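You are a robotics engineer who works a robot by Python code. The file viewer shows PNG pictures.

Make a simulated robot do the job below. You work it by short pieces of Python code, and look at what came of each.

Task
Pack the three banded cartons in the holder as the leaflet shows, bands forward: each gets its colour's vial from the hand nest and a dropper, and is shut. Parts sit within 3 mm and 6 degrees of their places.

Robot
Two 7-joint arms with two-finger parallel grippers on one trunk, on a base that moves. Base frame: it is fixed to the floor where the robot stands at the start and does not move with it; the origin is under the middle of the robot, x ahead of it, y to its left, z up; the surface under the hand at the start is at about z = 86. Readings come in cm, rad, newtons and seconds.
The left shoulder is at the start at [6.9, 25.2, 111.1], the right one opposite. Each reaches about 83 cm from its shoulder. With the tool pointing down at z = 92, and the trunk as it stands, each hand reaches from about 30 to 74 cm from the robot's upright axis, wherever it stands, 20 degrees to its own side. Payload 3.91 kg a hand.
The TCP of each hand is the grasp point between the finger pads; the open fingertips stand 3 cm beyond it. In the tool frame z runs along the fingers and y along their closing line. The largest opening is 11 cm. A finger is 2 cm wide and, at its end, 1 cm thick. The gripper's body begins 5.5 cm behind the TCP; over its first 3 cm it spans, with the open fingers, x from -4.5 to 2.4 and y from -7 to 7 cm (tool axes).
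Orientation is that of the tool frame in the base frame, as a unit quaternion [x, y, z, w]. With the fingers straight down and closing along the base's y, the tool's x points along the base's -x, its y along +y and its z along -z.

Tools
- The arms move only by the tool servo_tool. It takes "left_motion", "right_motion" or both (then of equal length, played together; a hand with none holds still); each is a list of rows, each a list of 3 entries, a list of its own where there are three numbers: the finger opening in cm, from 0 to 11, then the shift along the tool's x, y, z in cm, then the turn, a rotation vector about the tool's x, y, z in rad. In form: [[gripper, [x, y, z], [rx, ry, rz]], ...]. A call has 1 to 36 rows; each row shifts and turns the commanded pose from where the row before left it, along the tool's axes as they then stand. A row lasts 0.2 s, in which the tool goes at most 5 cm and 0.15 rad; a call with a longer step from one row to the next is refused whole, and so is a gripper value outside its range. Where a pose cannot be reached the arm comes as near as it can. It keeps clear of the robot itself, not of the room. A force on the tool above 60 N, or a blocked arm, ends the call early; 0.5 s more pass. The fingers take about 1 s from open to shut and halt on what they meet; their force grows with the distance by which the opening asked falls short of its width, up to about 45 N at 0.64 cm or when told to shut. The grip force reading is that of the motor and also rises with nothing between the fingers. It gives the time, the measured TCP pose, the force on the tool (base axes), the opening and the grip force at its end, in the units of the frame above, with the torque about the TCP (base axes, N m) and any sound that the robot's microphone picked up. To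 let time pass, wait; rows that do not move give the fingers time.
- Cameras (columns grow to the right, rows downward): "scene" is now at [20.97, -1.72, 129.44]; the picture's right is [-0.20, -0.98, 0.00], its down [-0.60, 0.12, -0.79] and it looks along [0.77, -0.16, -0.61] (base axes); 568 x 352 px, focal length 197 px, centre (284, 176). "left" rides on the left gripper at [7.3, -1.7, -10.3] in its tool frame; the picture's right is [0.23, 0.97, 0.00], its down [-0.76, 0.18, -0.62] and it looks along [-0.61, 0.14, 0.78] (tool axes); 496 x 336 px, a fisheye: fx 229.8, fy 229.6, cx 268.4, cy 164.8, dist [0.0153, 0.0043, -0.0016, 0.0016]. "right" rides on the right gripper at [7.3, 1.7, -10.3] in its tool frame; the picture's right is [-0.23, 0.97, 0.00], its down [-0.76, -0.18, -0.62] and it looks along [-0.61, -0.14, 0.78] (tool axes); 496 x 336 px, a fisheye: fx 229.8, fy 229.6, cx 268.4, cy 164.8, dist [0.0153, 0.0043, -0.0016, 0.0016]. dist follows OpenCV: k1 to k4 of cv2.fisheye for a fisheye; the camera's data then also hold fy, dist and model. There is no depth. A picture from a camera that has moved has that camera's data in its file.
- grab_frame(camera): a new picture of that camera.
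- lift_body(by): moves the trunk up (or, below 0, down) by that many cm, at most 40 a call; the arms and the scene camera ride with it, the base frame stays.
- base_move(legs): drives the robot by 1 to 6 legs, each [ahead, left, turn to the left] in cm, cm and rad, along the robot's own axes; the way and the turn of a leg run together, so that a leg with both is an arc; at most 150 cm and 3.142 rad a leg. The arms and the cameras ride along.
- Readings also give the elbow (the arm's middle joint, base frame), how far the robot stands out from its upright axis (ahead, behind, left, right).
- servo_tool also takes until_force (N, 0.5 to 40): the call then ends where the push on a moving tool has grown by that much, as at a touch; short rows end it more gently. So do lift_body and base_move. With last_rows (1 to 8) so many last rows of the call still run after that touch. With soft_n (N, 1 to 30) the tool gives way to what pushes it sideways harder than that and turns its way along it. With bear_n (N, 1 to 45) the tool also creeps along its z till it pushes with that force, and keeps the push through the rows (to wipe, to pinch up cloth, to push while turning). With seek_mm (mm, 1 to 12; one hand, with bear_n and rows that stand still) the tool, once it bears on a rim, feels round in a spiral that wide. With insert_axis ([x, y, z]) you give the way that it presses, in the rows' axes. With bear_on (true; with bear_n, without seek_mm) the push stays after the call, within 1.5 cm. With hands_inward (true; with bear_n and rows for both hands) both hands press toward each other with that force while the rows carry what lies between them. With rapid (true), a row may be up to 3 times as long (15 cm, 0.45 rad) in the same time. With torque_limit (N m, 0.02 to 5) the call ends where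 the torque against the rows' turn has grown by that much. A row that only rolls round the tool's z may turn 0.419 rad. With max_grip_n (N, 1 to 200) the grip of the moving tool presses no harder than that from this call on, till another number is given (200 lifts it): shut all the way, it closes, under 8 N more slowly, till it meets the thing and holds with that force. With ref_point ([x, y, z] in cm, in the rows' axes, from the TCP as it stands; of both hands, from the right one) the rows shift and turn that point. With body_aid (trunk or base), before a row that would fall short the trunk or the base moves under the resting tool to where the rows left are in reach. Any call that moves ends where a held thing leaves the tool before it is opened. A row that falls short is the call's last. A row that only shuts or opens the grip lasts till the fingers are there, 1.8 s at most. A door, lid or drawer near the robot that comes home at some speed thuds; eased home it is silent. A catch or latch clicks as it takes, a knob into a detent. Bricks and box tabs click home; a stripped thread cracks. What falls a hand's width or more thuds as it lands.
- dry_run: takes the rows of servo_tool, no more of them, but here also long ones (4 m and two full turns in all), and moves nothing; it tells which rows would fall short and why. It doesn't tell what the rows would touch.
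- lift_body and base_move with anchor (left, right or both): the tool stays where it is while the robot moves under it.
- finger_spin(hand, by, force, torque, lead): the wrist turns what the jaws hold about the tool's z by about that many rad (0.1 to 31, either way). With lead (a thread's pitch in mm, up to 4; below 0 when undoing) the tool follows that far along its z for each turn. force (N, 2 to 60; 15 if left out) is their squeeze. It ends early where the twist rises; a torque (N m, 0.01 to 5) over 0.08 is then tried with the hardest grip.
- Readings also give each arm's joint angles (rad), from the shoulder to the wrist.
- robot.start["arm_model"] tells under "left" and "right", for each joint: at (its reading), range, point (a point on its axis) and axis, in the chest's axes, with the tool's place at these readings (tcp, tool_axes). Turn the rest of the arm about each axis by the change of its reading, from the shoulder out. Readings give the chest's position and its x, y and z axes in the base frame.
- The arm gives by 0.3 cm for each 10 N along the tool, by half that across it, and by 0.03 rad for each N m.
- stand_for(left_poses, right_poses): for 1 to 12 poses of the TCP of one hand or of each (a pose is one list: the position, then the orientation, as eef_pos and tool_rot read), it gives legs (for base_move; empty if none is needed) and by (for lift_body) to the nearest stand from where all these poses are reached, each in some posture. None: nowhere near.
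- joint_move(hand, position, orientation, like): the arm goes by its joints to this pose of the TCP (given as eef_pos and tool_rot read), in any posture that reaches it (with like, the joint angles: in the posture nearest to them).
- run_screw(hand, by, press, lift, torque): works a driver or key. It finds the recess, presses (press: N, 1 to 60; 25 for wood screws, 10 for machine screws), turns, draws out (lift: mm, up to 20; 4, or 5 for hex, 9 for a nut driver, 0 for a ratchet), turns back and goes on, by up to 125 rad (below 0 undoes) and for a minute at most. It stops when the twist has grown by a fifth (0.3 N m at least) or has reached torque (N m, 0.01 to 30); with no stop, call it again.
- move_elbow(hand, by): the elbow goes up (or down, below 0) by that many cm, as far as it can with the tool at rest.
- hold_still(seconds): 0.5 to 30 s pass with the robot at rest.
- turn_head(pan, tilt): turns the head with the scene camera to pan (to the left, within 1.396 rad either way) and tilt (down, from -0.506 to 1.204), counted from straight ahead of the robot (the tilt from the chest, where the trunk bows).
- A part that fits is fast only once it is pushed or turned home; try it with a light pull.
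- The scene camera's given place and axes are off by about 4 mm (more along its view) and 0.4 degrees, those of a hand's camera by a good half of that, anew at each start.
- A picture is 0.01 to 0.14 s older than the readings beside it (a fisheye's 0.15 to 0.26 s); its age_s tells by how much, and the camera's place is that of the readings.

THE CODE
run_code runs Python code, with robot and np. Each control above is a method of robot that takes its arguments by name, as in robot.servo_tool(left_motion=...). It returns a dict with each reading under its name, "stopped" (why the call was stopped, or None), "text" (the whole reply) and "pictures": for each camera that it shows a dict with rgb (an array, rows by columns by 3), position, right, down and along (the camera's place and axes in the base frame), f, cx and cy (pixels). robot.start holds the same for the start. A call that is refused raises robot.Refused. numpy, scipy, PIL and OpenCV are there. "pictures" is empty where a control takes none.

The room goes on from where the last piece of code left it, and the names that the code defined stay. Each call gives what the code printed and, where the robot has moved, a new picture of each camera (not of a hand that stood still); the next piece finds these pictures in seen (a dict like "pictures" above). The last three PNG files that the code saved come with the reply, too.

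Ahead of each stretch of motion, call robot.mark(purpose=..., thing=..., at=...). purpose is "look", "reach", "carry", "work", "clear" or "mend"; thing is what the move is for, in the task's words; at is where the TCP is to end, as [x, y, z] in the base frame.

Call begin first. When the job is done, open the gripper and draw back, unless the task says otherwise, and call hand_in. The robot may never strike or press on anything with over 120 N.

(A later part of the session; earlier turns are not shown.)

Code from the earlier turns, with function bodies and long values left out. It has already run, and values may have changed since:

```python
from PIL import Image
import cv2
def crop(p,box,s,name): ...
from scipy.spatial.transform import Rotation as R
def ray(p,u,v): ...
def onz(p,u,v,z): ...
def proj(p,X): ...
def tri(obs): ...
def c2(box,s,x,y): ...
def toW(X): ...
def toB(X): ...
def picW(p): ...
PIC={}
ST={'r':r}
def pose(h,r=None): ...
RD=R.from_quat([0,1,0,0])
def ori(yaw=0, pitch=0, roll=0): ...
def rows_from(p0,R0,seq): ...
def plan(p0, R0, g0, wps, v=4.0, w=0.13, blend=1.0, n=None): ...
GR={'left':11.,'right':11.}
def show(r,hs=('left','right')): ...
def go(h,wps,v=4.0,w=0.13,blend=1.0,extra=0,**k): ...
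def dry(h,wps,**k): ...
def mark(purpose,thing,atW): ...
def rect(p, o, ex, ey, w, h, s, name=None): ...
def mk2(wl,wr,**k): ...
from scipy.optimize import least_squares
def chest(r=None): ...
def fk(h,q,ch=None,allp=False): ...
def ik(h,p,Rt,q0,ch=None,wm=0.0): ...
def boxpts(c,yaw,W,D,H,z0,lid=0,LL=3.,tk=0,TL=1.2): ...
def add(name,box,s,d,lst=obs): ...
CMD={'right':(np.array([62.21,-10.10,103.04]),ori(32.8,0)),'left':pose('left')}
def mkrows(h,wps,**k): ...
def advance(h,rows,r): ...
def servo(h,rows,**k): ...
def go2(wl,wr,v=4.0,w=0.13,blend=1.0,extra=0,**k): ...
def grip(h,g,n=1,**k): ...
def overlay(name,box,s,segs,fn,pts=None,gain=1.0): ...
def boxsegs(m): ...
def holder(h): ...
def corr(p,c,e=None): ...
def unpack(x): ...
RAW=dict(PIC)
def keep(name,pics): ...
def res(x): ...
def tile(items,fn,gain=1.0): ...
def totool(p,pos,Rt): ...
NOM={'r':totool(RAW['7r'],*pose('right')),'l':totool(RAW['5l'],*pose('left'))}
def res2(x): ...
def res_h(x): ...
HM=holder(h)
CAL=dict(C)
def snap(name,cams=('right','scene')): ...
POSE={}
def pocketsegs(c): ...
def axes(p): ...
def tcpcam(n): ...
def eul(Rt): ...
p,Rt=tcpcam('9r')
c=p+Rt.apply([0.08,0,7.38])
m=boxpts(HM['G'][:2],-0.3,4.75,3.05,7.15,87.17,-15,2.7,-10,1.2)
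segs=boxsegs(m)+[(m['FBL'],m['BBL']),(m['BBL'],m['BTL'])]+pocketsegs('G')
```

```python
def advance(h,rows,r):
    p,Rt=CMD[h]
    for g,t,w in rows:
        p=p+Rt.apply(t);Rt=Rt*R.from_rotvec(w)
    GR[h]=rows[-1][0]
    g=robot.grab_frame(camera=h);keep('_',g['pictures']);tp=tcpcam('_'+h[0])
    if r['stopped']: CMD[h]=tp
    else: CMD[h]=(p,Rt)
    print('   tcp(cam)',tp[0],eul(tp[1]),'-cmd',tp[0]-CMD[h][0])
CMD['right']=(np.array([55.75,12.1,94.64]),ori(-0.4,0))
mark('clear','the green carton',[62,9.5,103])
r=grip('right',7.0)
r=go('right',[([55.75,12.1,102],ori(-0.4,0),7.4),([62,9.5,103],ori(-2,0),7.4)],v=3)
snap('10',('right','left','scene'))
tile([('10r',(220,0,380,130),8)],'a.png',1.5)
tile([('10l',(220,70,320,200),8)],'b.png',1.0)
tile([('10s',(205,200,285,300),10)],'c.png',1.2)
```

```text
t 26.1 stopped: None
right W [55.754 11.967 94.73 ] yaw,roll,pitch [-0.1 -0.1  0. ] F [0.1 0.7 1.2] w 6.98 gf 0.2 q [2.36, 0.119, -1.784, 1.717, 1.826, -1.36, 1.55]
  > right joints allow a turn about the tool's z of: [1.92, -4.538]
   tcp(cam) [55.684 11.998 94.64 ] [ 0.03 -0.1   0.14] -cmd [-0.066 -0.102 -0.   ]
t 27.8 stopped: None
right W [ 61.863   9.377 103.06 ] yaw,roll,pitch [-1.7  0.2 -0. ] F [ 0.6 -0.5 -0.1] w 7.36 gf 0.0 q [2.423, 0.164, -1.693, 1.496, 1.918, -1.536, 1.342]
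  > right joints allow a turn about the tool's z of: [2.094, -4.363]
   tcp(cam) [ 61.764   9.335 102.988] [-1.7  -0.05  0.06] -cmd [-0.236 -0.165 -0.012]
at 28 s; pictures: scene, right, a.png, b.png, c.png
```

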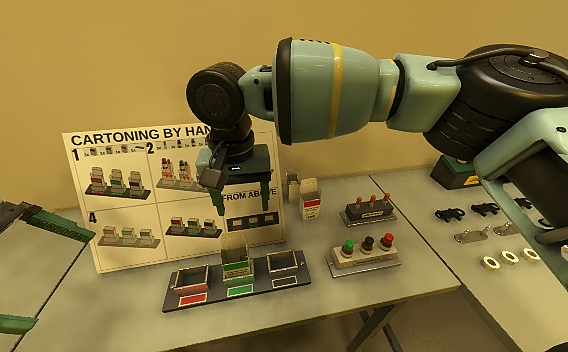

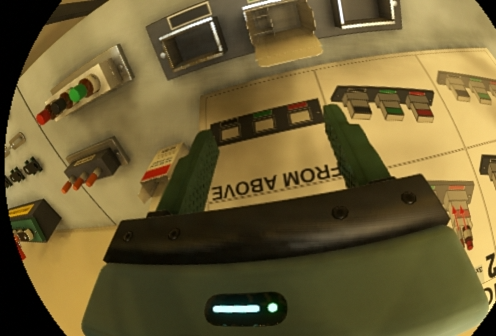

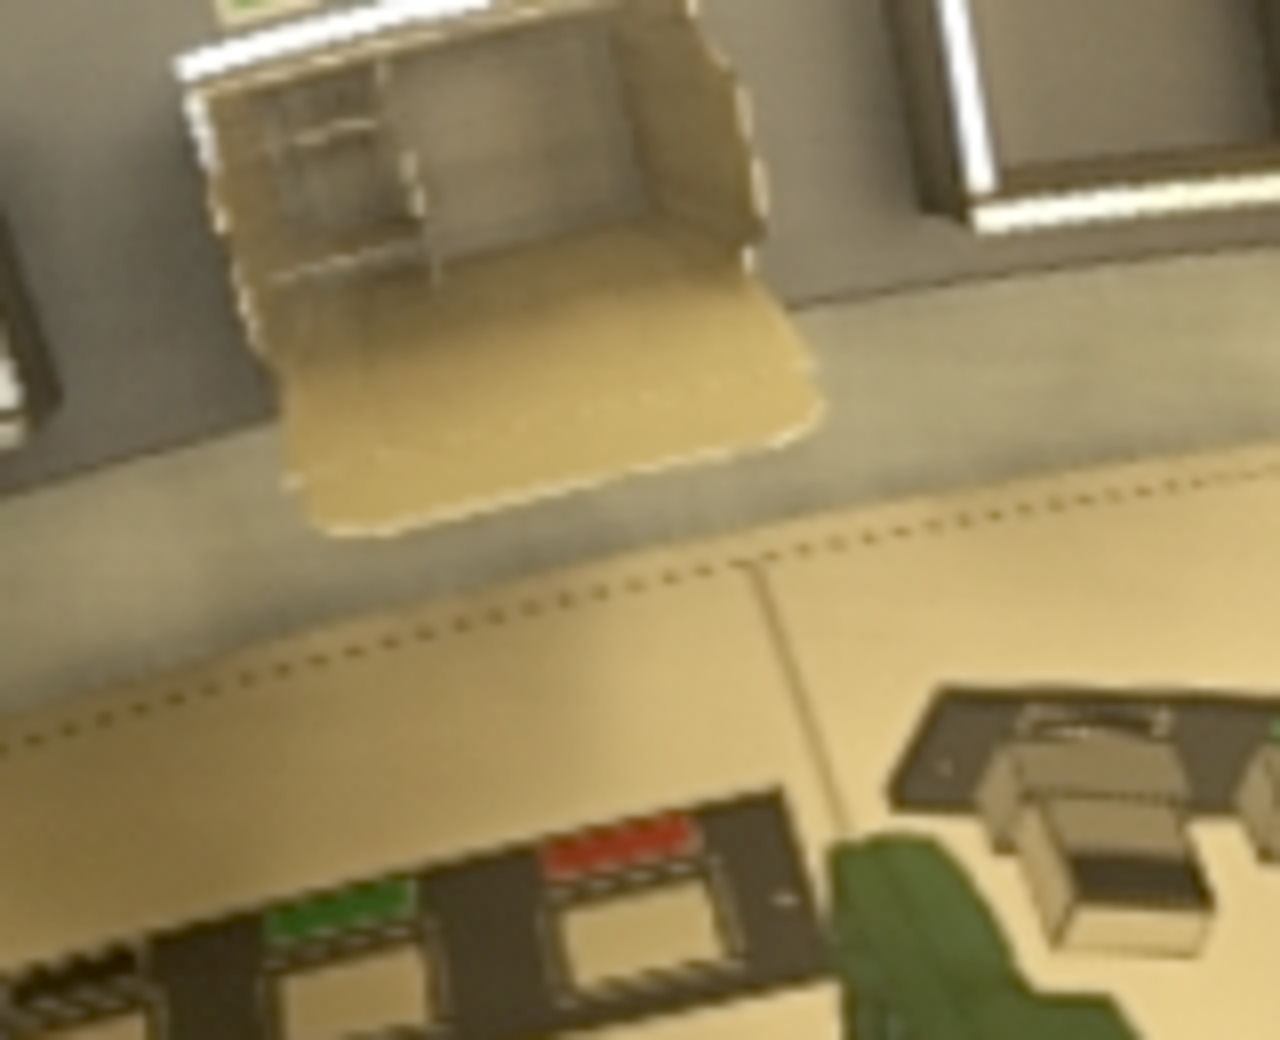

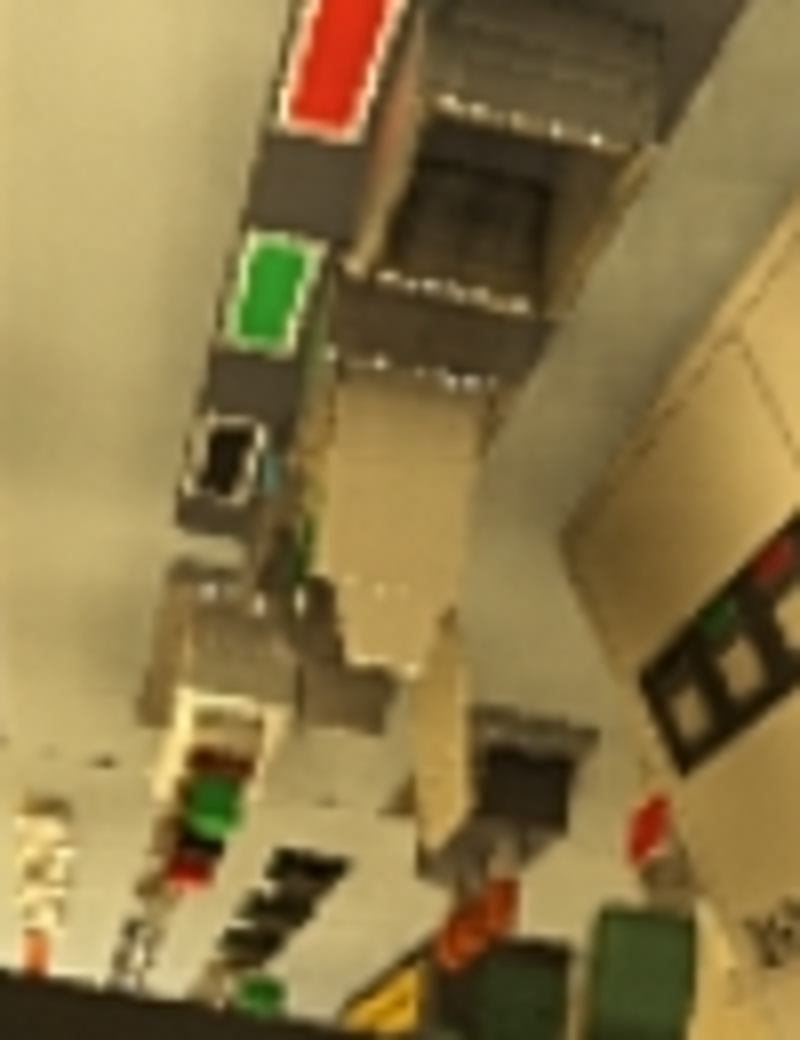

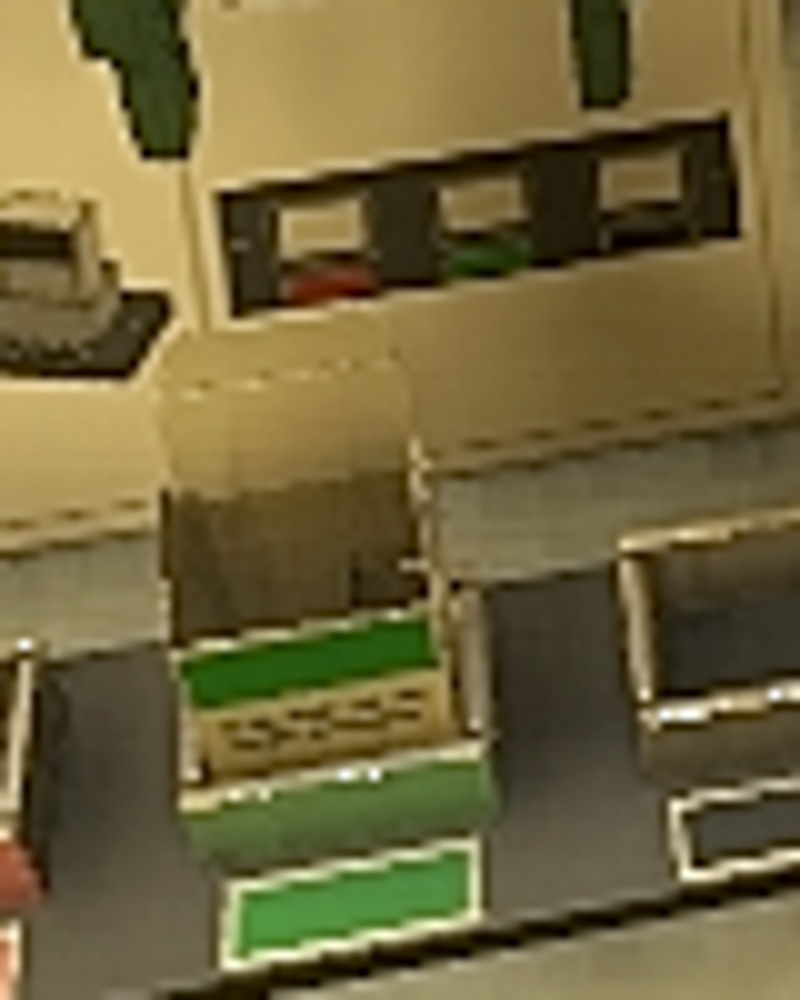

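```python
def T(*oo): 
    X,e=tri([(PIC[n],*c2(b,s,x,y)) for n,b,s,x,y in oo]);return X,e
def Z(n,b,s,x,y,z): return onz(PIC[n],*c2(b,s,x,y),z)
G0=np.r_[HM['G'][:2],87.17]
X,e=T(('10r',(220,0),8,425,243),('9r',(200,40),7,432,733));print(X-G0,e)
X2,e=T(('10r',(220,0),8,436,290),('9r',(200,40),7,448,802));print(X2-G0,e)
zc=(X[2]+X2[2])/2
for k,xy in dict(divF=(378,60),divB=(436,290),cFR=(275,143),cFL=(395,124),cBR=(262,281),cBL=(425,243)).items(): print(k,Z('10r',(220,0),8,*xy,zc)-G0)
for k,xy in dict(FTR=(203,97),BTR=(272,362),BTL=(745,270),FTLish=(610,5)).items(): print(k,Z('10r',(220,0),8,*xy,94.35)-G0)
for k,xy in dict(floorBL=(650,215),floorFL=(605,15)).items(): print(k,Z('10r',(220,0),8,*xy,87.3)-G0)
ro=[]
add('5r',(200,10),6,dict(FTR=(315,820),FTL=(566,882),BTR=(272,955),BTL=(523,1005)),ro)
add('4r',(240,80),8,dict(FTR=(268,678),FTL=(514,706),BTR=(240,790),BTL=(482,825)),ro)
add('5s',(275,155),10,dict(FTL=(287,457),FBL=(278,643),BTL=(268,380)),ro)
add('1l',(140,40),5,dict(FTL=(484,527),FBL=(493,440),FTR=(367,505)),ro)
def fitbox(oo,x0,z0=86.15,dims=(4.68,2.98,7.11)):
    def res(x):
        m=boxpts(x[:2],x[2],*dims,z0)
        return np.concatenate([(proj(PIC[n],m[k])[0]-uv)*(0.5 if n[-1]=='s' else 1) for n,k,uv in oo])
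    s=least_squares(res,x0,loss='soft_l1');print(s.x,s.fun.round(1));return s.x
RC=fitbox(ro,[69,-7.5,-5])
```

```text
[ 0.834 -0.735  4.876] [array([1.1, 0.1]), array([-1.5, -0.1])]
[ 1.339 -0.724  5.315] [array([1.5, 0.1]), array([-1.9, -0.1])]
divF [-1.318 -0.801  5.095]
divB [ 1.327 -0.845  5.095]
cFR [-0.713 -2.082  5.095]
cFL [-0.586 -0.807  5.095]
cBR [ 0.741 -2.632  5.095]
cBL [ 0.783 -0.83   5.095]
FTR [-1.39 -2.49  7.18]
BTR [ 1.384 -2.586  7.18 ]
BTL [1.536 2.163 7.18 ]
FTLish [-1.335  1.446  7.18 ]
floorBL [1.519 2.185 0.13 ]
floorFL [-1.301  2.212  0.13 ]
[69.713 -7.266  4.73 ] [-0.6  0.7 -0.  -0.3  0.8 -0.5 -1.3 -0.8  0.4 -0.8  0.8  0.2  0.   0.3 -0.6 -0.1  0.2  0.8 -0.1  0.6 -0.7  0.8 -0.6  0.3  1.1  0.5  0.1  2. ]
at 28 s; pictures: none, as the robot has not moved
```

```python
mark('reach','the red carton',[69.7,-7.27,93.5])
r=go('right',[([64,-6,103],ori(3,0),7.4),([69.2,-7.5,102],ori(4.7,0),7.4)],v=3.5)
snap('11',('right','left','scene'))
m=boxpts(RC[:2],RC[2],4.75,3.05,7.15,86.15,-15,2.7,-10,1.2)
overlay('11r',(200,30,400,210),6,boxsegs(m),'a.png',gain=1.3)
```

```text
t 29.9 stopped: None
right W [ 69.171  -7.637 102.21 ] yaw,roll,pitch [ 4.7 -0.  -0.1] F [-0.6  0.1 -0.1] w 7.36 gf 0.1 q [2.396, 0.517, -1.735, 1.482, 1.845, -1.592, 0.869]
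  > right joints allow a turn about the tool's z of: [2.443, -3.84]
   tcp(cam) [ 69.042  -7.606 102.145] [ 4.68 -0.03  0.2 ] -cmd [-0.158 -0.106  0.145]
at 30 s; pictures: scene, right, a.png
```

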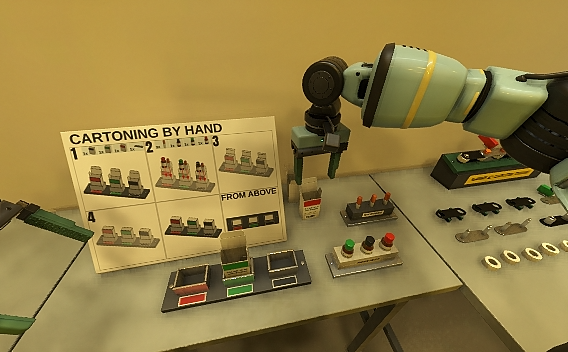

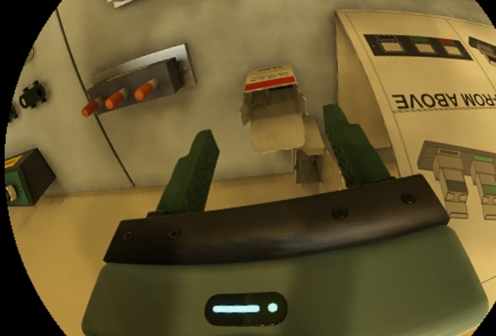

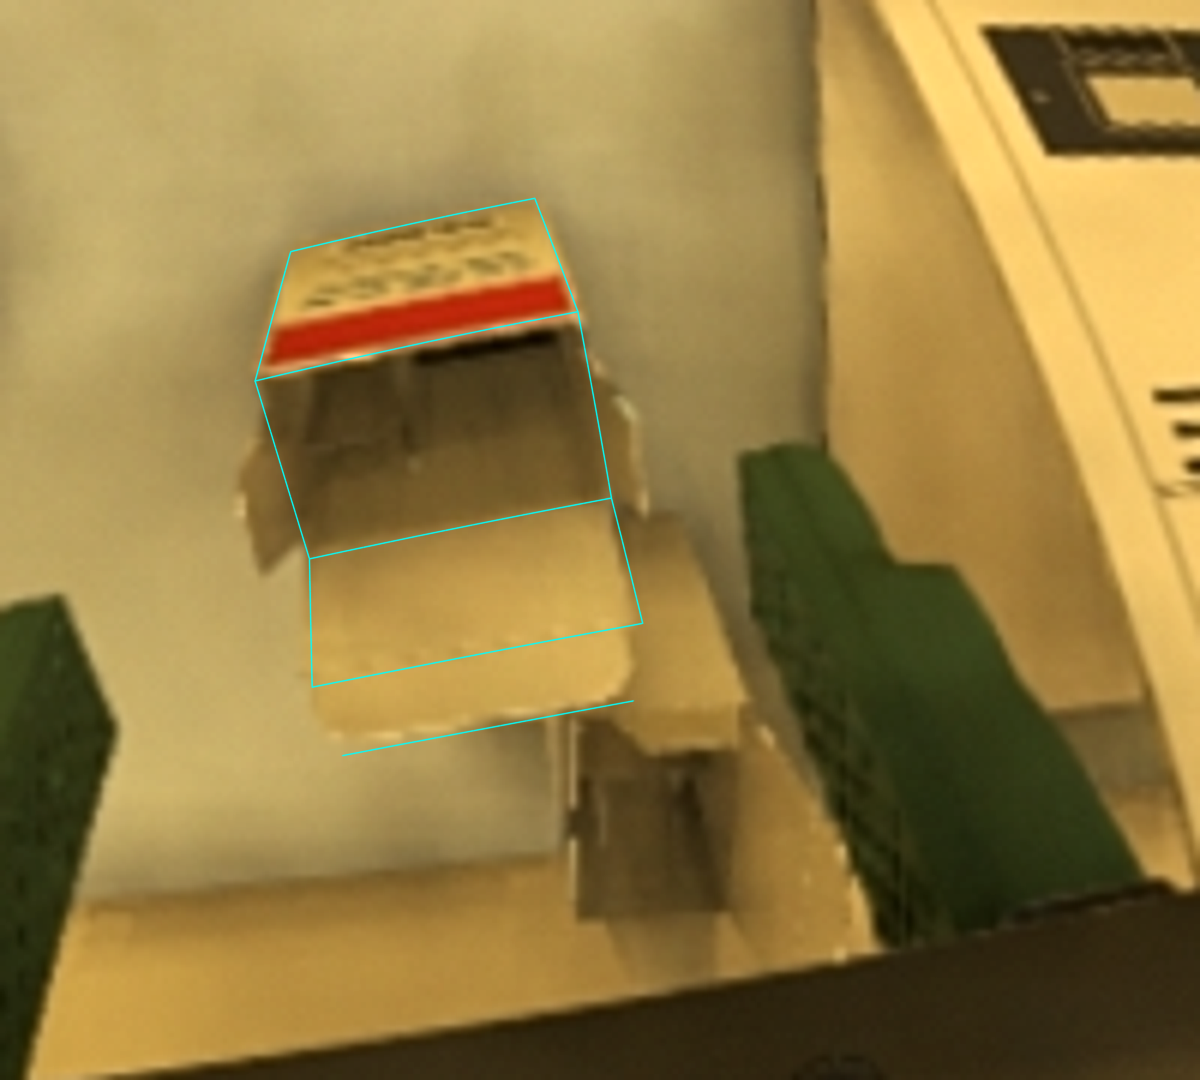

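```python
add('11r',(200,30),6,dict(FTR=(257,378),FTL=(578,316),FBL=(533,200),FBR=(290,252),BTR=(307,552),BTL=(609,494)),ro)
RC=fitbox(ro[-6:],RC)
ko=[]
add('11r',(200,30),6,dict(FTL=(575,712),BTL=(745,706),FTR=(577,920),BTR=(727,912),BBL=(682,513)),ko)
add('5s',(275,155),10,dict(BTR=(122,192),FTR=(217,190),BBL=(137,482),FTL=(243,287)),ko)
add('1l',(140,40),5,dict(BBL=(516,572)),ko)
KC=fitbox(ko,[77.5,-4.7,85])
print('table back edge',Z('11r',(200,30),6,90,905,86.15),Z('11r',(200,30),6,550,855,86.15))
print('leaf corner',onz(PIC['11r'],335,9.5,86.3))
# leaflet's right edge from two views
for uv in [(350,40),(372,90),(388,130),(397,165)]:
    d=ray(PIC['11r'],*uv);o=PIC['11r']['position'];n=np.array([-0.86,0,0.51]);t=((np.array([62.4,0,86.4])-o)@n)/(d@n);print(o+t*d)
tile([('11r',(310,0,450,200),5)],'a.png')
tile([('11s',(240,110,400,230),8)],'b.png')
tile([('5l',(200,120,340,220),8)],'c.png')
```

```text
[69.698 -7.274  4.073] [ 0.1  0.1 -0.3 -0.4  0.1  0.1  0.4 -0.3  0.2  0.1 -0.4  0.3]
[77.459 -4.323 86.125] [-0.2  0.5  0.4 -0.2 -0.4 -0.3  0.3 -0.8 -0.6  0.8 -0.1  0.7  0.1  0.4  0.1  0.1  0.2  0.5  1.1  0.8]
table back edge [ 84.15  -18.172  86.15 ] [84.185 -6.197 86.15 ]
leaf corner [62.304  0.647 86.3  ]
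[65.095  0.631 90.945]
[68.205  0.692 96.189]
[70.045  0.851 99.291]
[ 71.399   0.758 101.575]
at 30 s; pictures: a.png, b.png, c.png
```

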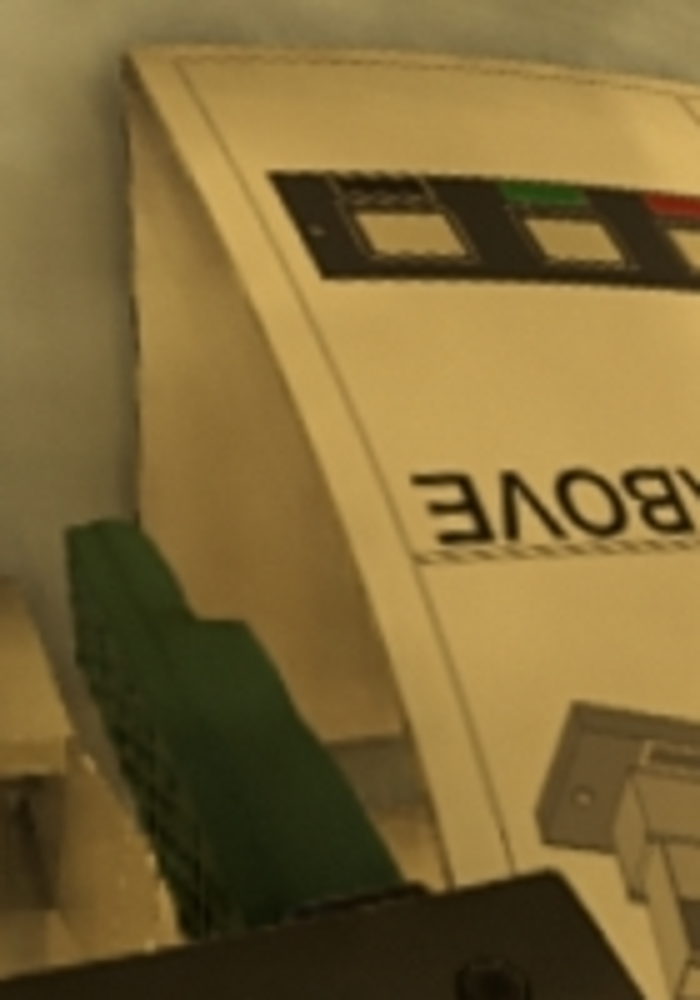

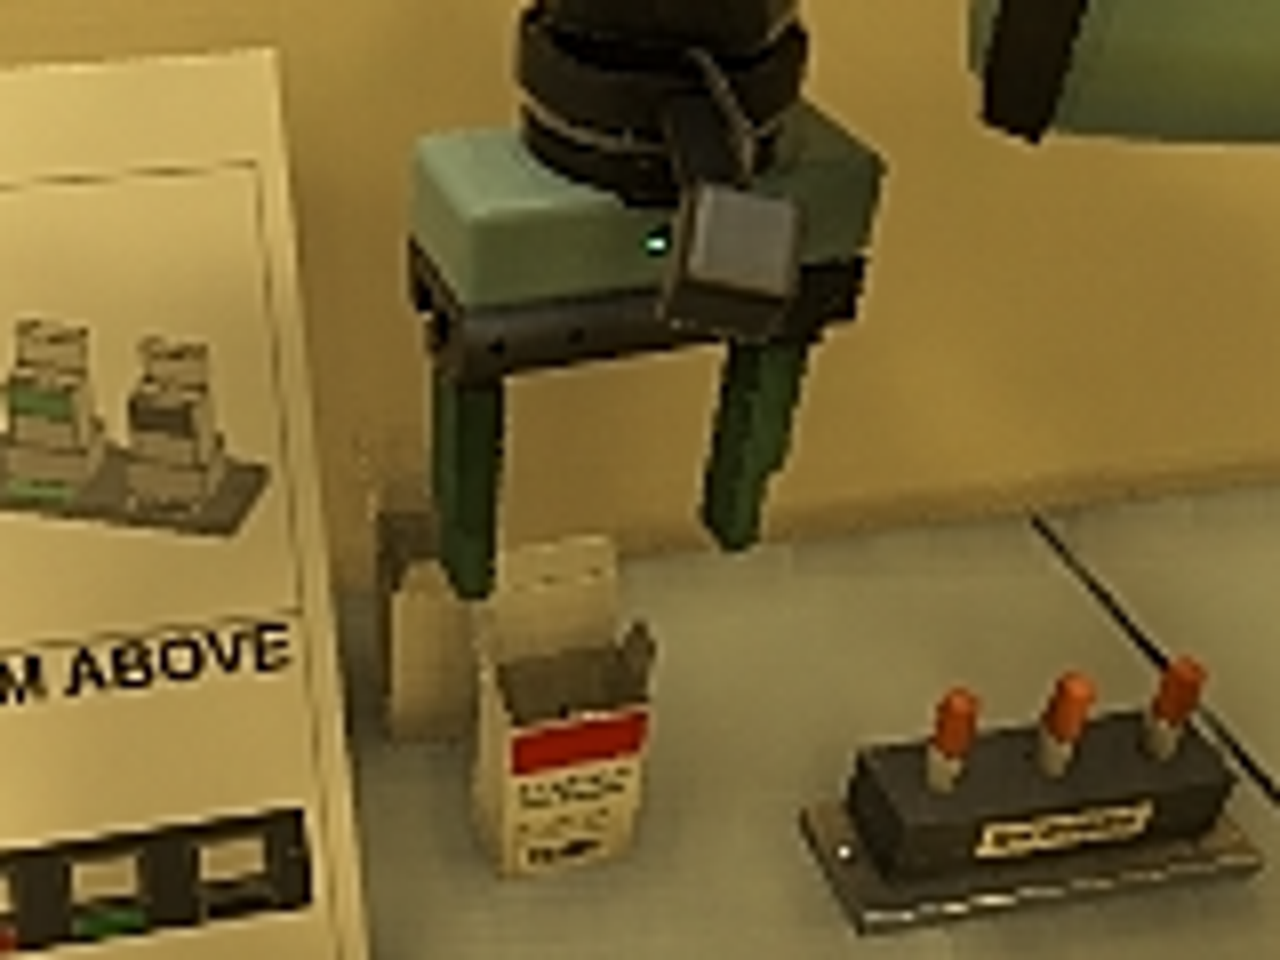

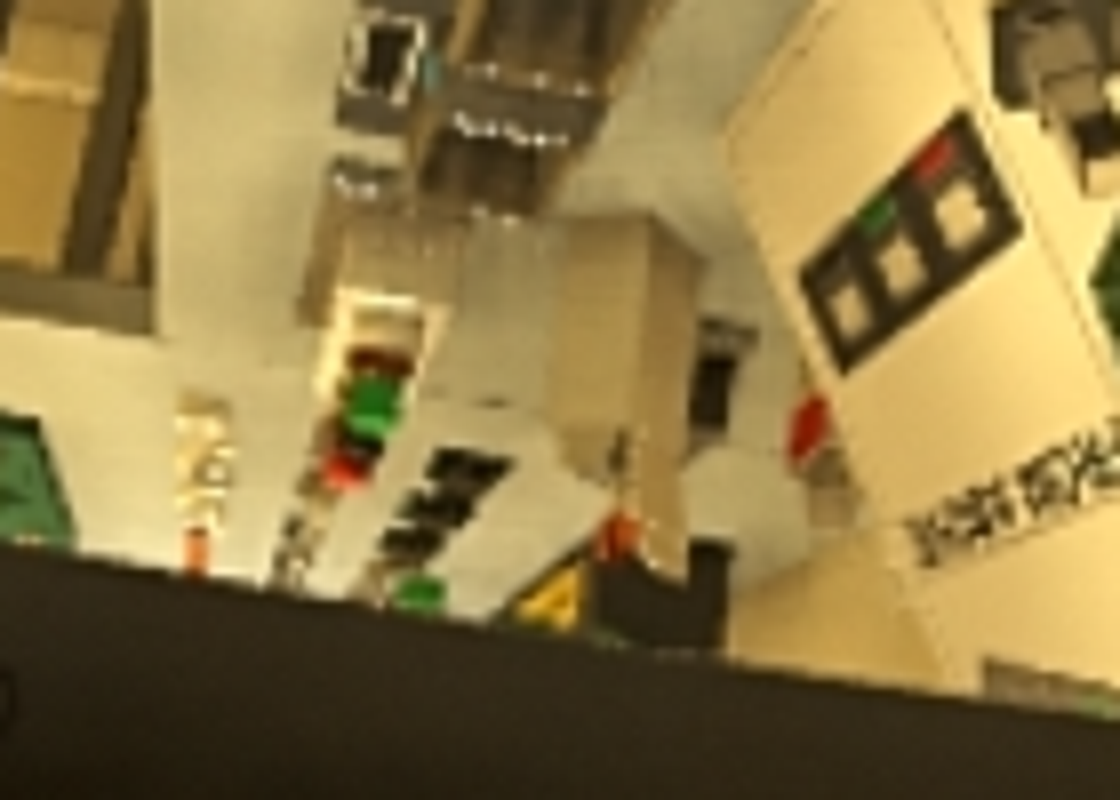

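```python
r=go('right',[([69.85,-7.22,99.5],ori(4.2,0),7.2),([69.85,-7.22,93.5],ori(4.2,0),7.0)],v=2.2,until_force=8)
if not r['stopped']:
    r=grip('right',0,max_grip_n=6)
snap('12',('right',))
p,Rt=tcpcam('12r');c=p+Rt.apply([0.0,0,7.38])
m=boxpts(c[:2],eul(Rt)[0],4.75,3.05,7.15,86.15,-15,2.7,-10,1.2)
overlay('12r',(180,50,380,230),5,boxsegs(m),'a.png',gain=1.3)
```

```text
t 33.7 stopped: None
right W [69.776 -7.19  93.46 ] yaw,roll,pitch [ 4.1 -0.1 -0.2] F [-0.3 -0.4  0.2] w 6.93 gf 0.0 q [2.257, 0.508, -1.792, 1.497, 1.738, -1.454, 0.897]
  > right joints allow a turn about the tool's z of: [2.094, -3.84]
   tcp(cam) [69.701 -7.321 93.584] [ 4.07 -0.23  0.07] -cmd [-0.149 -0.101  0.084]
t 35.9 stopped: None
right W [69.777 -7.294 93.57 ] yaw,roll,pitch [ 4.1 -0.1 -0.1] F [0.1 0.  0.6] w 4.78 gf 5.4 q [2.258, 0.508, -1.791, 1.497, 1.738, -1.456, 0.897]
  > right joints allow a turn about the tool's z of: [2.094, -3.84]
   tcp(cam) [69.671 -7.222 93.507] [ 4.11 -0.13  0.04] -cmd [-0.179 -0.002  0.007]
at 36 s; pictures: scene, right, a.png
```

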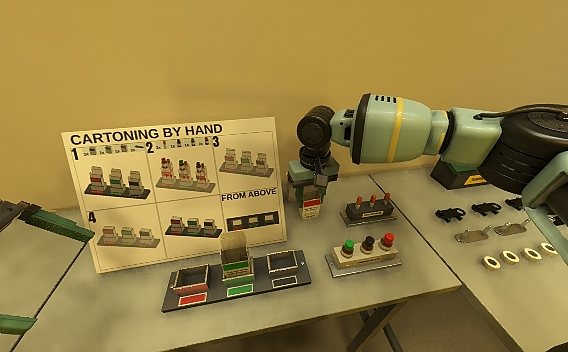

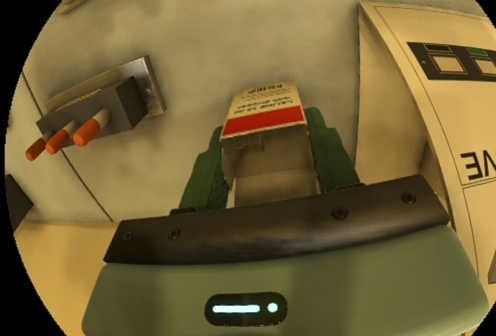

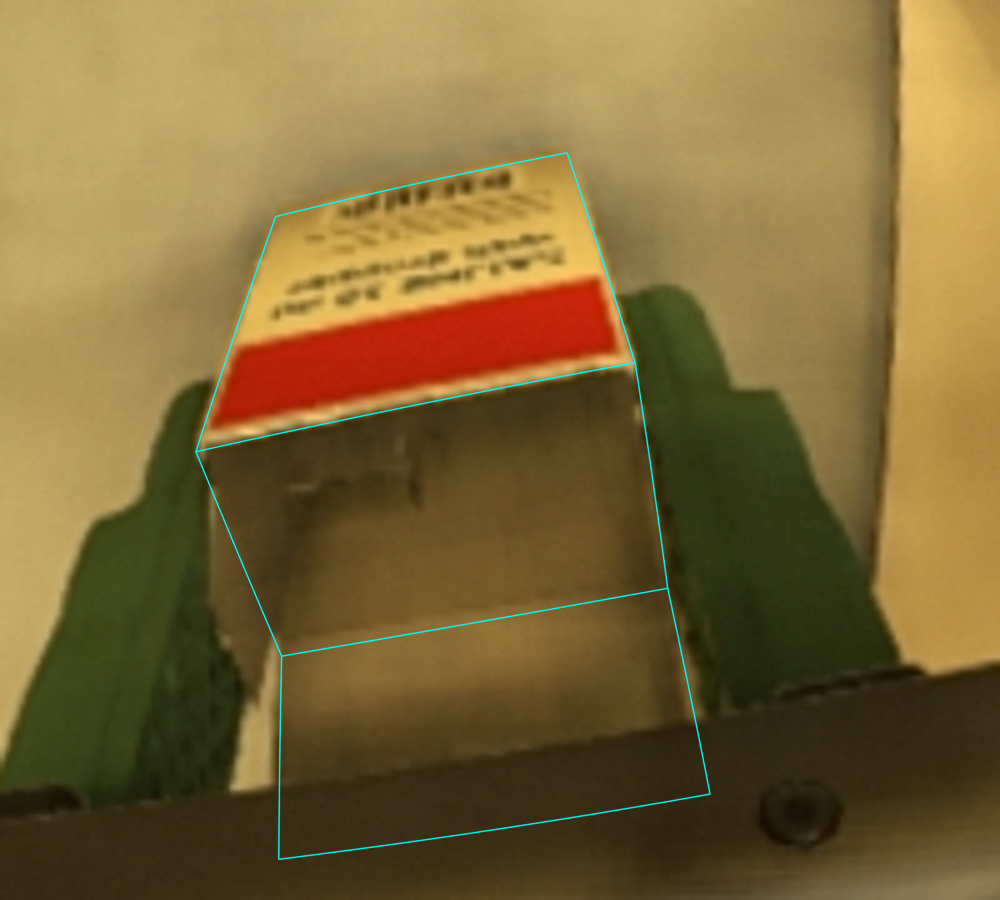

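```python
mark('carry','the red carton',[55.76,21.03,94.6])
wps=[([68.5,-7.5,99],ori(3,0),0,3),([58,1.5,107.2],ori(0,0),0),([55.85,20,107.2],ori(-0.4,0),0),([55.85,21.15,103],ori(-0.4,0),0,3),([55.85,21.15,98.1],ori(-0.4,0),0,2)]
dry('right',wps)
r=go('right',wps)
snap('13',('right','left'))
p,Rt=tcpcam('13r');c=p+Rt.apply([0.05,0,7.36]);print(c,HM['R'])
m=boxpts(c[:2],eul(Rt)[0],4.75,3.05,7.12,c[2],-15,2.7,-10,1.2)
overlay('13r',(140,20,400,190),5,boxsegs(m)+pocketsegs('G')+pocketsegs('R'),'a.png',gain=1.3)
```

```text
16 every row is in reach
t 39.5 stopped: None
right W [55.86  20.986 98.07 ] yaw,roll,pitch [-0.4 -0.  -0.1] F [-1.2 -0.6 -0.3] w 4.78 gf 4.9 q [2.4, -0.15, -1.738, 1.389, 1.927, -1.424, 1.501]
  > right joints allow a turn about the tool's z of: [0.698, -4.538]
   tcp(cam) [55.826 21.182 98.055] [-0.36 -0.01  0.04] -cmd [-0.024  0.032 -0.045]
[55.782 21.181 90.695] [55.685 21.025 87.17 ]
at 40 s; pictures: scene, right, a.png
```

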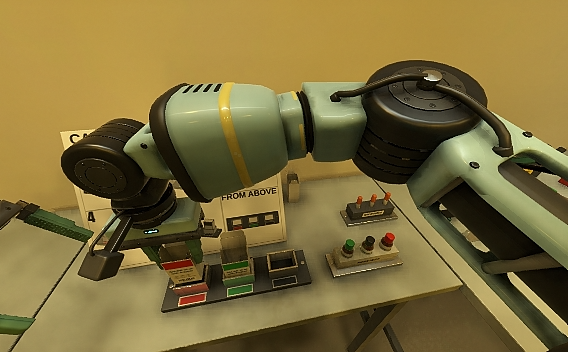

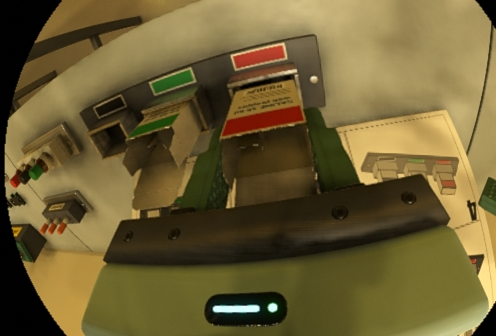

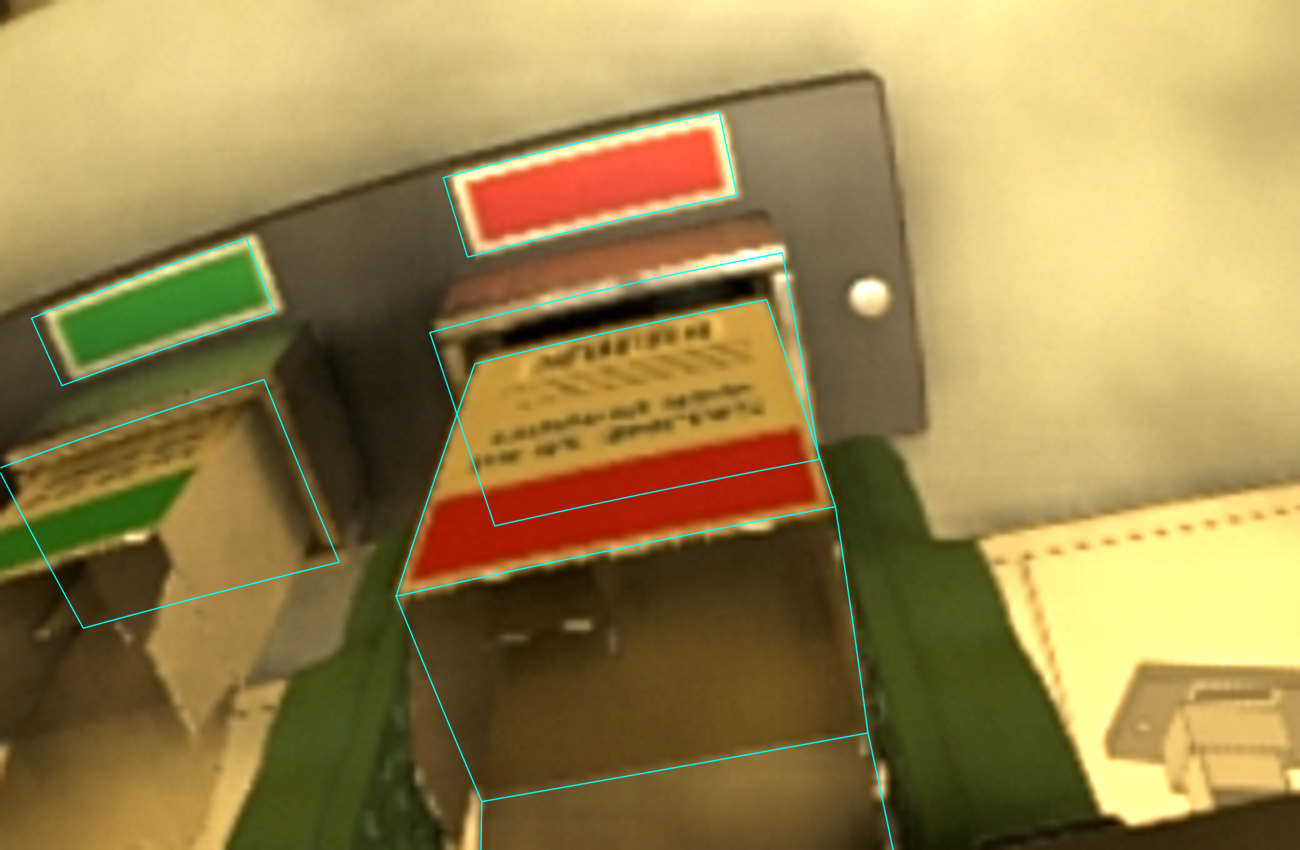

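```python
r=go('right',[([55.8,21.12,97.3],ori(-0.4,0),0,1.2),([55.8,21.12,94.3],ori(-0.4,0),0,0.7)],blend=0.6,until_force=3)
snap('14',('right',))
p,Rt=tcpcam('14r')
if p[2]<94.85:
    mark('clear','the red carton',[55.8,21.1,102])
    r=grip('right',6.6)
from scipy.ndimage import map_coordinates
def resect(n,labels='RGK',verbose=True,apply=True):
    # pose of a hand picture from the white label borders
    base=corr(RAW[n],CAL[n[-1]]);img=base['rgb'].astype(float).min(2);e=np.zeros(6)
    for it in range(3):
        p=corr(base,np.zeros(6),e);data=[]
        for c in labels:
            cs=[HM[c+'l'+k] for k in('FL','FR','BR','BL')];cen=np.mean(cs,0)
            for a,b in zip(cs,cs[1:]+cs[:1]):
                t=(b-a)/np.linalg.norm(b-a);nn=np.array([-t[1],t[0],0]);nn*=np.sign((cen-a)@nn)
                Ln=np.linalg.norm(b-a)
                for s_ in np.arange(0.45,Ln-0.4,0.35):
                    X=a+t*s_+nn*0.1;o=np.linspace(-0.36,0.36,37);uv=proj(p,X+o[:,None]*nn)
                    if uv.min()<2 or uv[:,0].max()>493 or uv[:,1].max()>333: continue
                    v=map_coordinates(img,[uv[:,1],uv[:,0]],order=1)
                    lo=max(v[:4].mean(),v[-4:].mean())
                    if v.max()-lo<20: continue
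                    w_=np.clip(v-(lo+v.max())/2,0,None);oc=(w_@o)/w_.sum()
                    u0=proj(p,X+oc*nn)[0];tt=proj(p,X+oc*nn+0.1*t)[0]-u0;tt/=np.linalg.norm(tt)
                    data.append((X,u0,np.array([-tt[1],tt[0]])))
        if len(data)<12: print('resect: too few');return None
        XX,UU,NN=[np.array(a) for a in zip(*data)]
        f=lambda e: np.r_[((proj(corr(base,np.zeros(6),e),XX)-UU)*NN).sum(1)/0.5,e/[.1,.1,.1,.12,.12,.12]]
        s=least_squares(f,e,loss='soft_l1');e=s.x
    if apply: PIC[n]=corr(base,np.zeros(6),e)
    pc=corr(base,np.zeros(6),e);N=corr(NOM[n[-1]],CAL[n[-1]])
    Rt=R.from_matrix(axes(pc)@axes(N).T);tp=pc['position']-Rt.apply(N['position'])
    if verbose: print(n,'n',len(data),'rms',(0.5*np.sqrt(np.mean(s.fun[:-6]**2))).round(2),'e',e,'TCP',tp,eul(Rt))
    return tp,Rt
for n in ('4r','5r','6r','7r','8r','9r','10r','13r','14r'): resect(n)
```

```text
t 41.7 stopped: stopped in row 6 (right hand): the force on the tool changed by as much as was asked; the commanded pose now lies on the row's line, as far along as the tool got
right W [55.829 21.018 94.86 ] yaw,roll,pitch [-0.4  0.1 -0.1] F [0.5 0.3 0.8] w 4.78 gf 5.4 q [2.344, -0.154, -1.773, 1.412, 1.874, -1.379, 1.522]
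  > right joints allow a turn about the tool's z of: [1.047, -4.538]
  > stopped in row 6 (right hand): the force on the tool changed by as much as was asked; the commanded pose now lies on the row's line, as far along as the tool got
   tcp(cam) [55.684 20.933 94.648] [-0.39  0.02  0.  ] -cmd [0. 0. 0.]
t 42.2 stopped: None
right W [55.82  21.015 94.85 ] yaw,roll,pitch [-0.4  0.1 -0.1] F [-0.5 -0.6  0.1] w 6.57 gf 0.1 q [2.344, -0.154, -1.773, 1.414, 1.874, -1.379, 1.522]
  > right joints allow a turn about the tool's z of: [1.047, -4.538]
   tcp(cam) [55.676 20.93  94.649] [-0.39  0.02  0.  ] -cmd [-0.009 -0.002  0.   ]
4r n 96 rms 0.15 e [ 0.067  0.008 -0.021 -0.016 -0.043  0.11 ] TCP [ 56.114 -13.992 108.973] [28.31 -0.08  0.34]
5r n 85 rms 0.11 e [-0.113  0.016  0.016  0.034  0.051  0.045] TCP [ 62.18  -10.125 103.017] [32.81 -0.15  0.22]
6r n 53 rms 0.15 e [-0.018  0.012 -0.037 -0.002 -0.001  0.062] TCP [62.466 -9.736 93.481] [35.2  -0.09 -0.26]
7r n 53 rms 0.16 e [-0.013  0.028 -0.021  0.011 -0.001  0.04 ] TCP [62.476 -9.727 93.51 ] [35.17 -0.07 -0.24]
8r n 96 rms 0.24 e [-0.03  -0.026  0.19  -0.122  0.03   0.204] TCP [55.648 11.826 98.223] [ 0.04 -0.15  0.16]
9r n 96 rms 0.24 e [-0.031 -0.013  0.211 -0.105  0.037  0.11 ] TCP [55.655 11.993 94.848] [ 0.14 -0.2   0.1 ]
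10r n 29 rms 1.49 e [-0.3    0.008 -0.059  0.01   0.062  0.005] TCP [ 61.454   9.345 102.921] [-1.69 -0.04  0.  ]
13r n 96 rms 0.21 e [-0.07  -0.     0.273 -0.274  0.043  0.138] TCP [55.752 21.15  98.33 ] [-0.22 -0.28  0.  ]
14r n 96 rms 0.23 e [-0.061  0.16   0.243 -0.192  0.044  0.183] TCP [55.621 21.082 94.891] [-0.21 -0.17 -0.04]
at 42 s; pictures: scene, right
```

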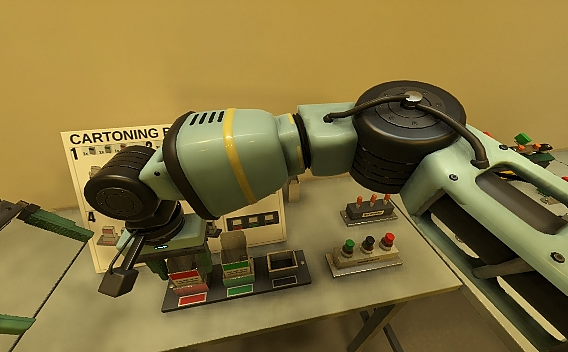

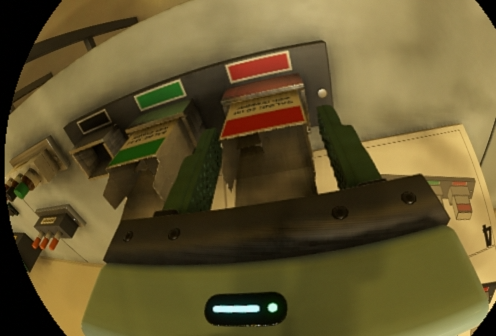

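```python
tile([('0s',(100,230,480,352),3)],'a.png',1.8)
tile([('1s',(0,230,460,352),3)],'b.png',1.8)
tile([('0l',(0,0,496,336),2)],'c.png',1.5)
```

```text
at 42 s; pictures: a.png, b.png, c.png
```

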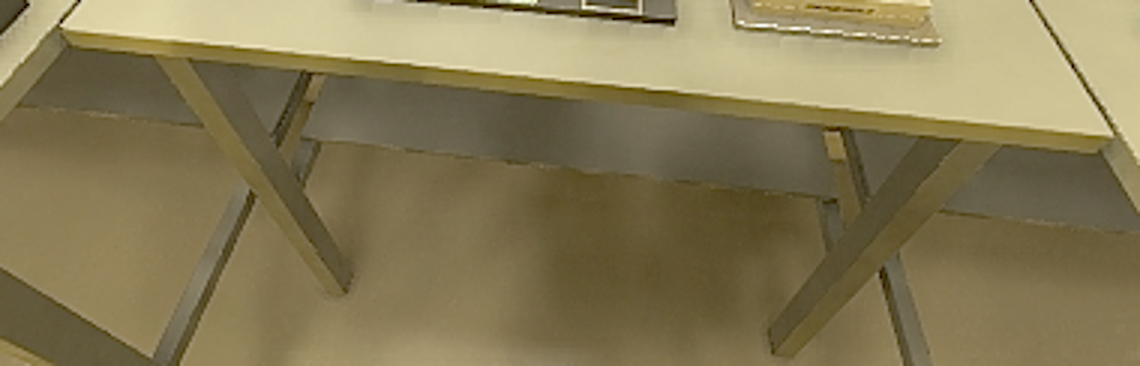

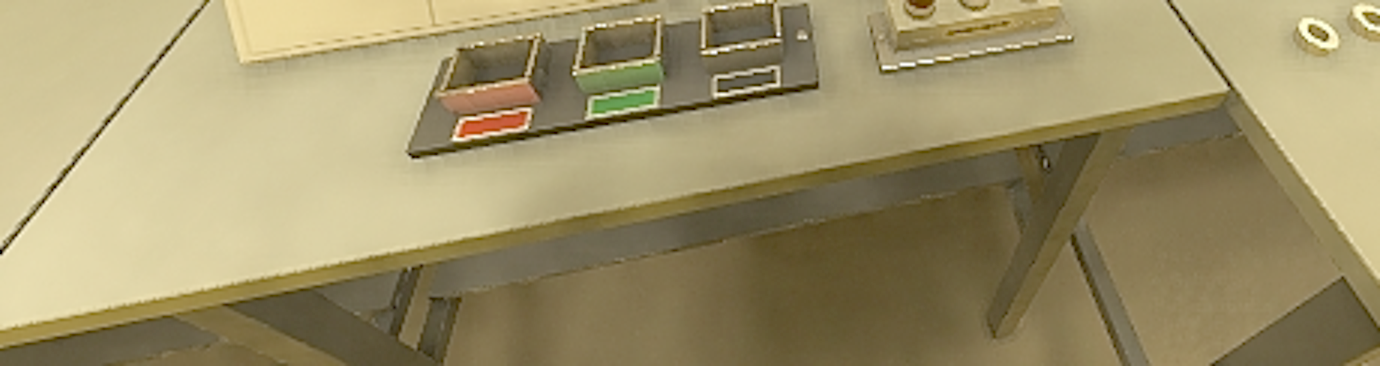

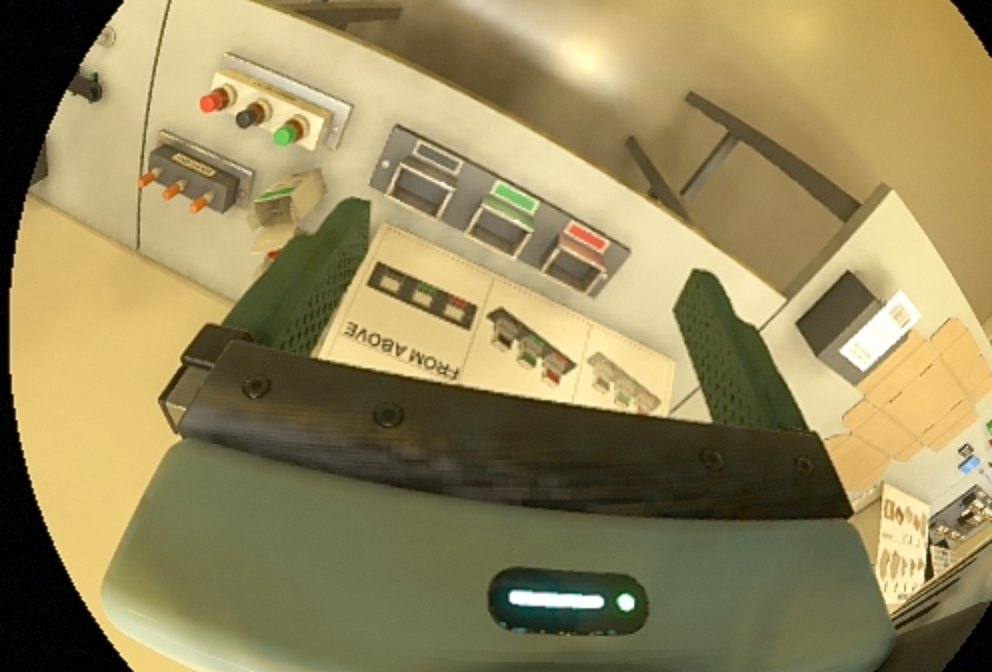

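```python
N=corr(NOM['r'],CAL['r'])
for uv in [(120,221),(104,261),(427,175),(449,218),(100,275),(83,325),(456,228),(483,297)]:
    d=ray(N,*uv)
    print(uv,[ (N['position']+d*(x-N['position'][0])/d[0]).round(2) for x in (2.0,2.4)])
ims=[]
for n in ('11r','12r','5r','4r','5s','1s'):
    im=rect(PIC[n],[85,-8,112],[0,-1,0],[0,0,-1],45,30,10).astype(float).mean(2)
    hp=cv2.GaussianBlur(im,(0,0),3)-cv2.GaussianBlur(im,(0,0),20)
    ims.append(np.clip(128+hp*30,0,255))
Image.fromarray(np.vstack([np.hstack(ims[:3]),np.hstack(ims[3:])]).astype(np.uint8)).save('a.png')
```

```text
(120, 221) [array([ 2.  , -5.84, -5.3 ]), array([ 2.4 , -5.27, -5.67])]
(104, 261) [array([ 2.  , -5.71, -7.24]), array([ 2.4 , -5.15, -7.46])]
(427, 175) [array([ 2.  ,  5.76, -5.44]), array([ 2.4 ,  5.45, -5.8 ])]
(449, 218) [array([ 2.  ,  5.57, -7.23]), array([ 2.4 ,  5.27, -7.45])]
(100, 275) [array([ 2.  , -5.61, -7.83]), array([ 2.4 , -5.06, -8.01])]
(83, 325) [array([ 2.  , -5.57, -9.75]), array([ 2.4 , -5.02, -9.79])]
(456, 228) [array([ 2. ,  5.6, -7.6]), array([ 2.4,  5.3, -7.8])]
(483, 297) [array([ 2.  ,  5.4 , -9.63]), array([ 2.4 ,  5.11, -9.67])]
at 42 s; pictures: a.png
```

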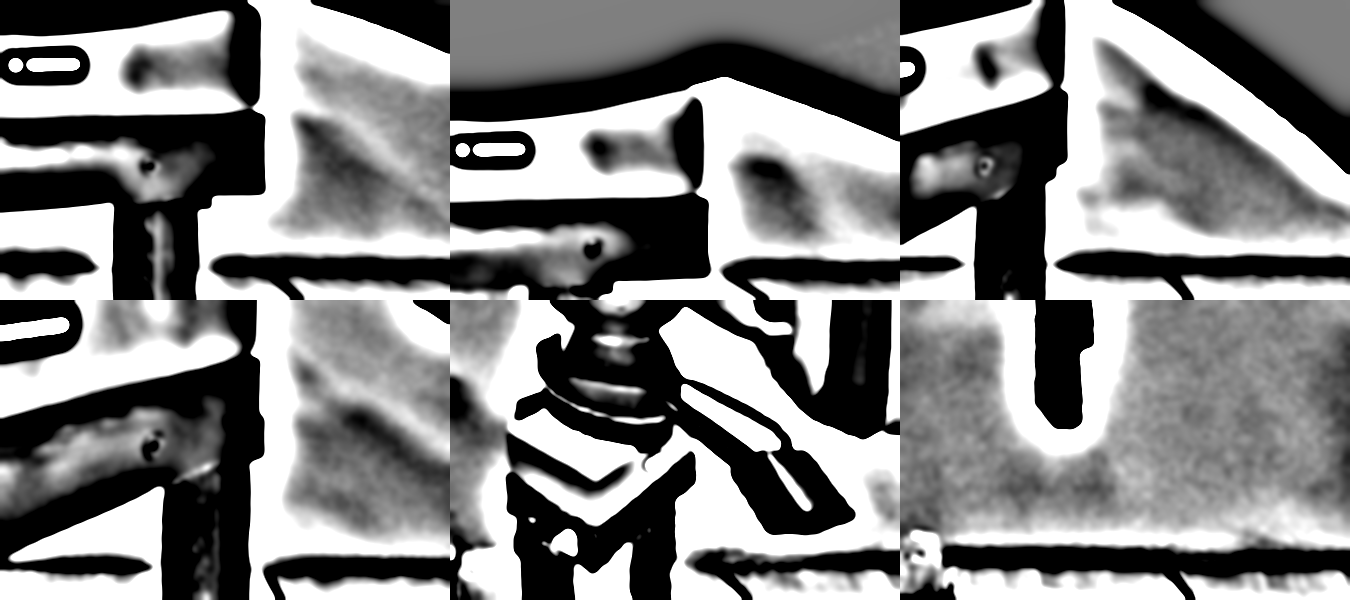

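```python
CMD['right']=(np.array([55.8,21.12,94.66]),ori(-0.4,0))
mark('reach','the black carton',[77.44,-4.62,93.5])
wps=[([55.8,21.1,102.6],ori(-0.4,0),6.8,3),([60,-6,103],ori(40,4),6.8),([70,-7.5,103],ori(86,12),6.8),([76.6,-6.2,101.5],ori(86,12),6.8,2.5)]
dry('right',wps)
r=go('right',wps)
snap('15',('right','scene'))
m=boxpts(KC[:2],KC[2],4.75,3.05,7.12,86.15,-15,2.7,-10,1.2)
overlay('15r',(180,30,380,210),5,boxsegs(m),'a.png',gain=1.3)
```

```text
20 every row is in reach
t 46.7 stopped: None
right W [ 76.597  -6.204 101.7  ] yaw,roll,pitch [86.2  0.  11.9] F [ 0.2  0.5 -0.4] w 6.77 gf 0.1 q [2.232, 0.403, -1.543, 1.093, 1.805, -1.571, -0.791]
  > right joints allow a turn about the tool's z of: [3.84, -2.094]
   tcp(cam) [ 76.576  -6.1   101.682] [86.18  0.16 11.84] -cmd [-0.024  0.1    0.182]
at 47 s; pictures: scene, right, a.png
```

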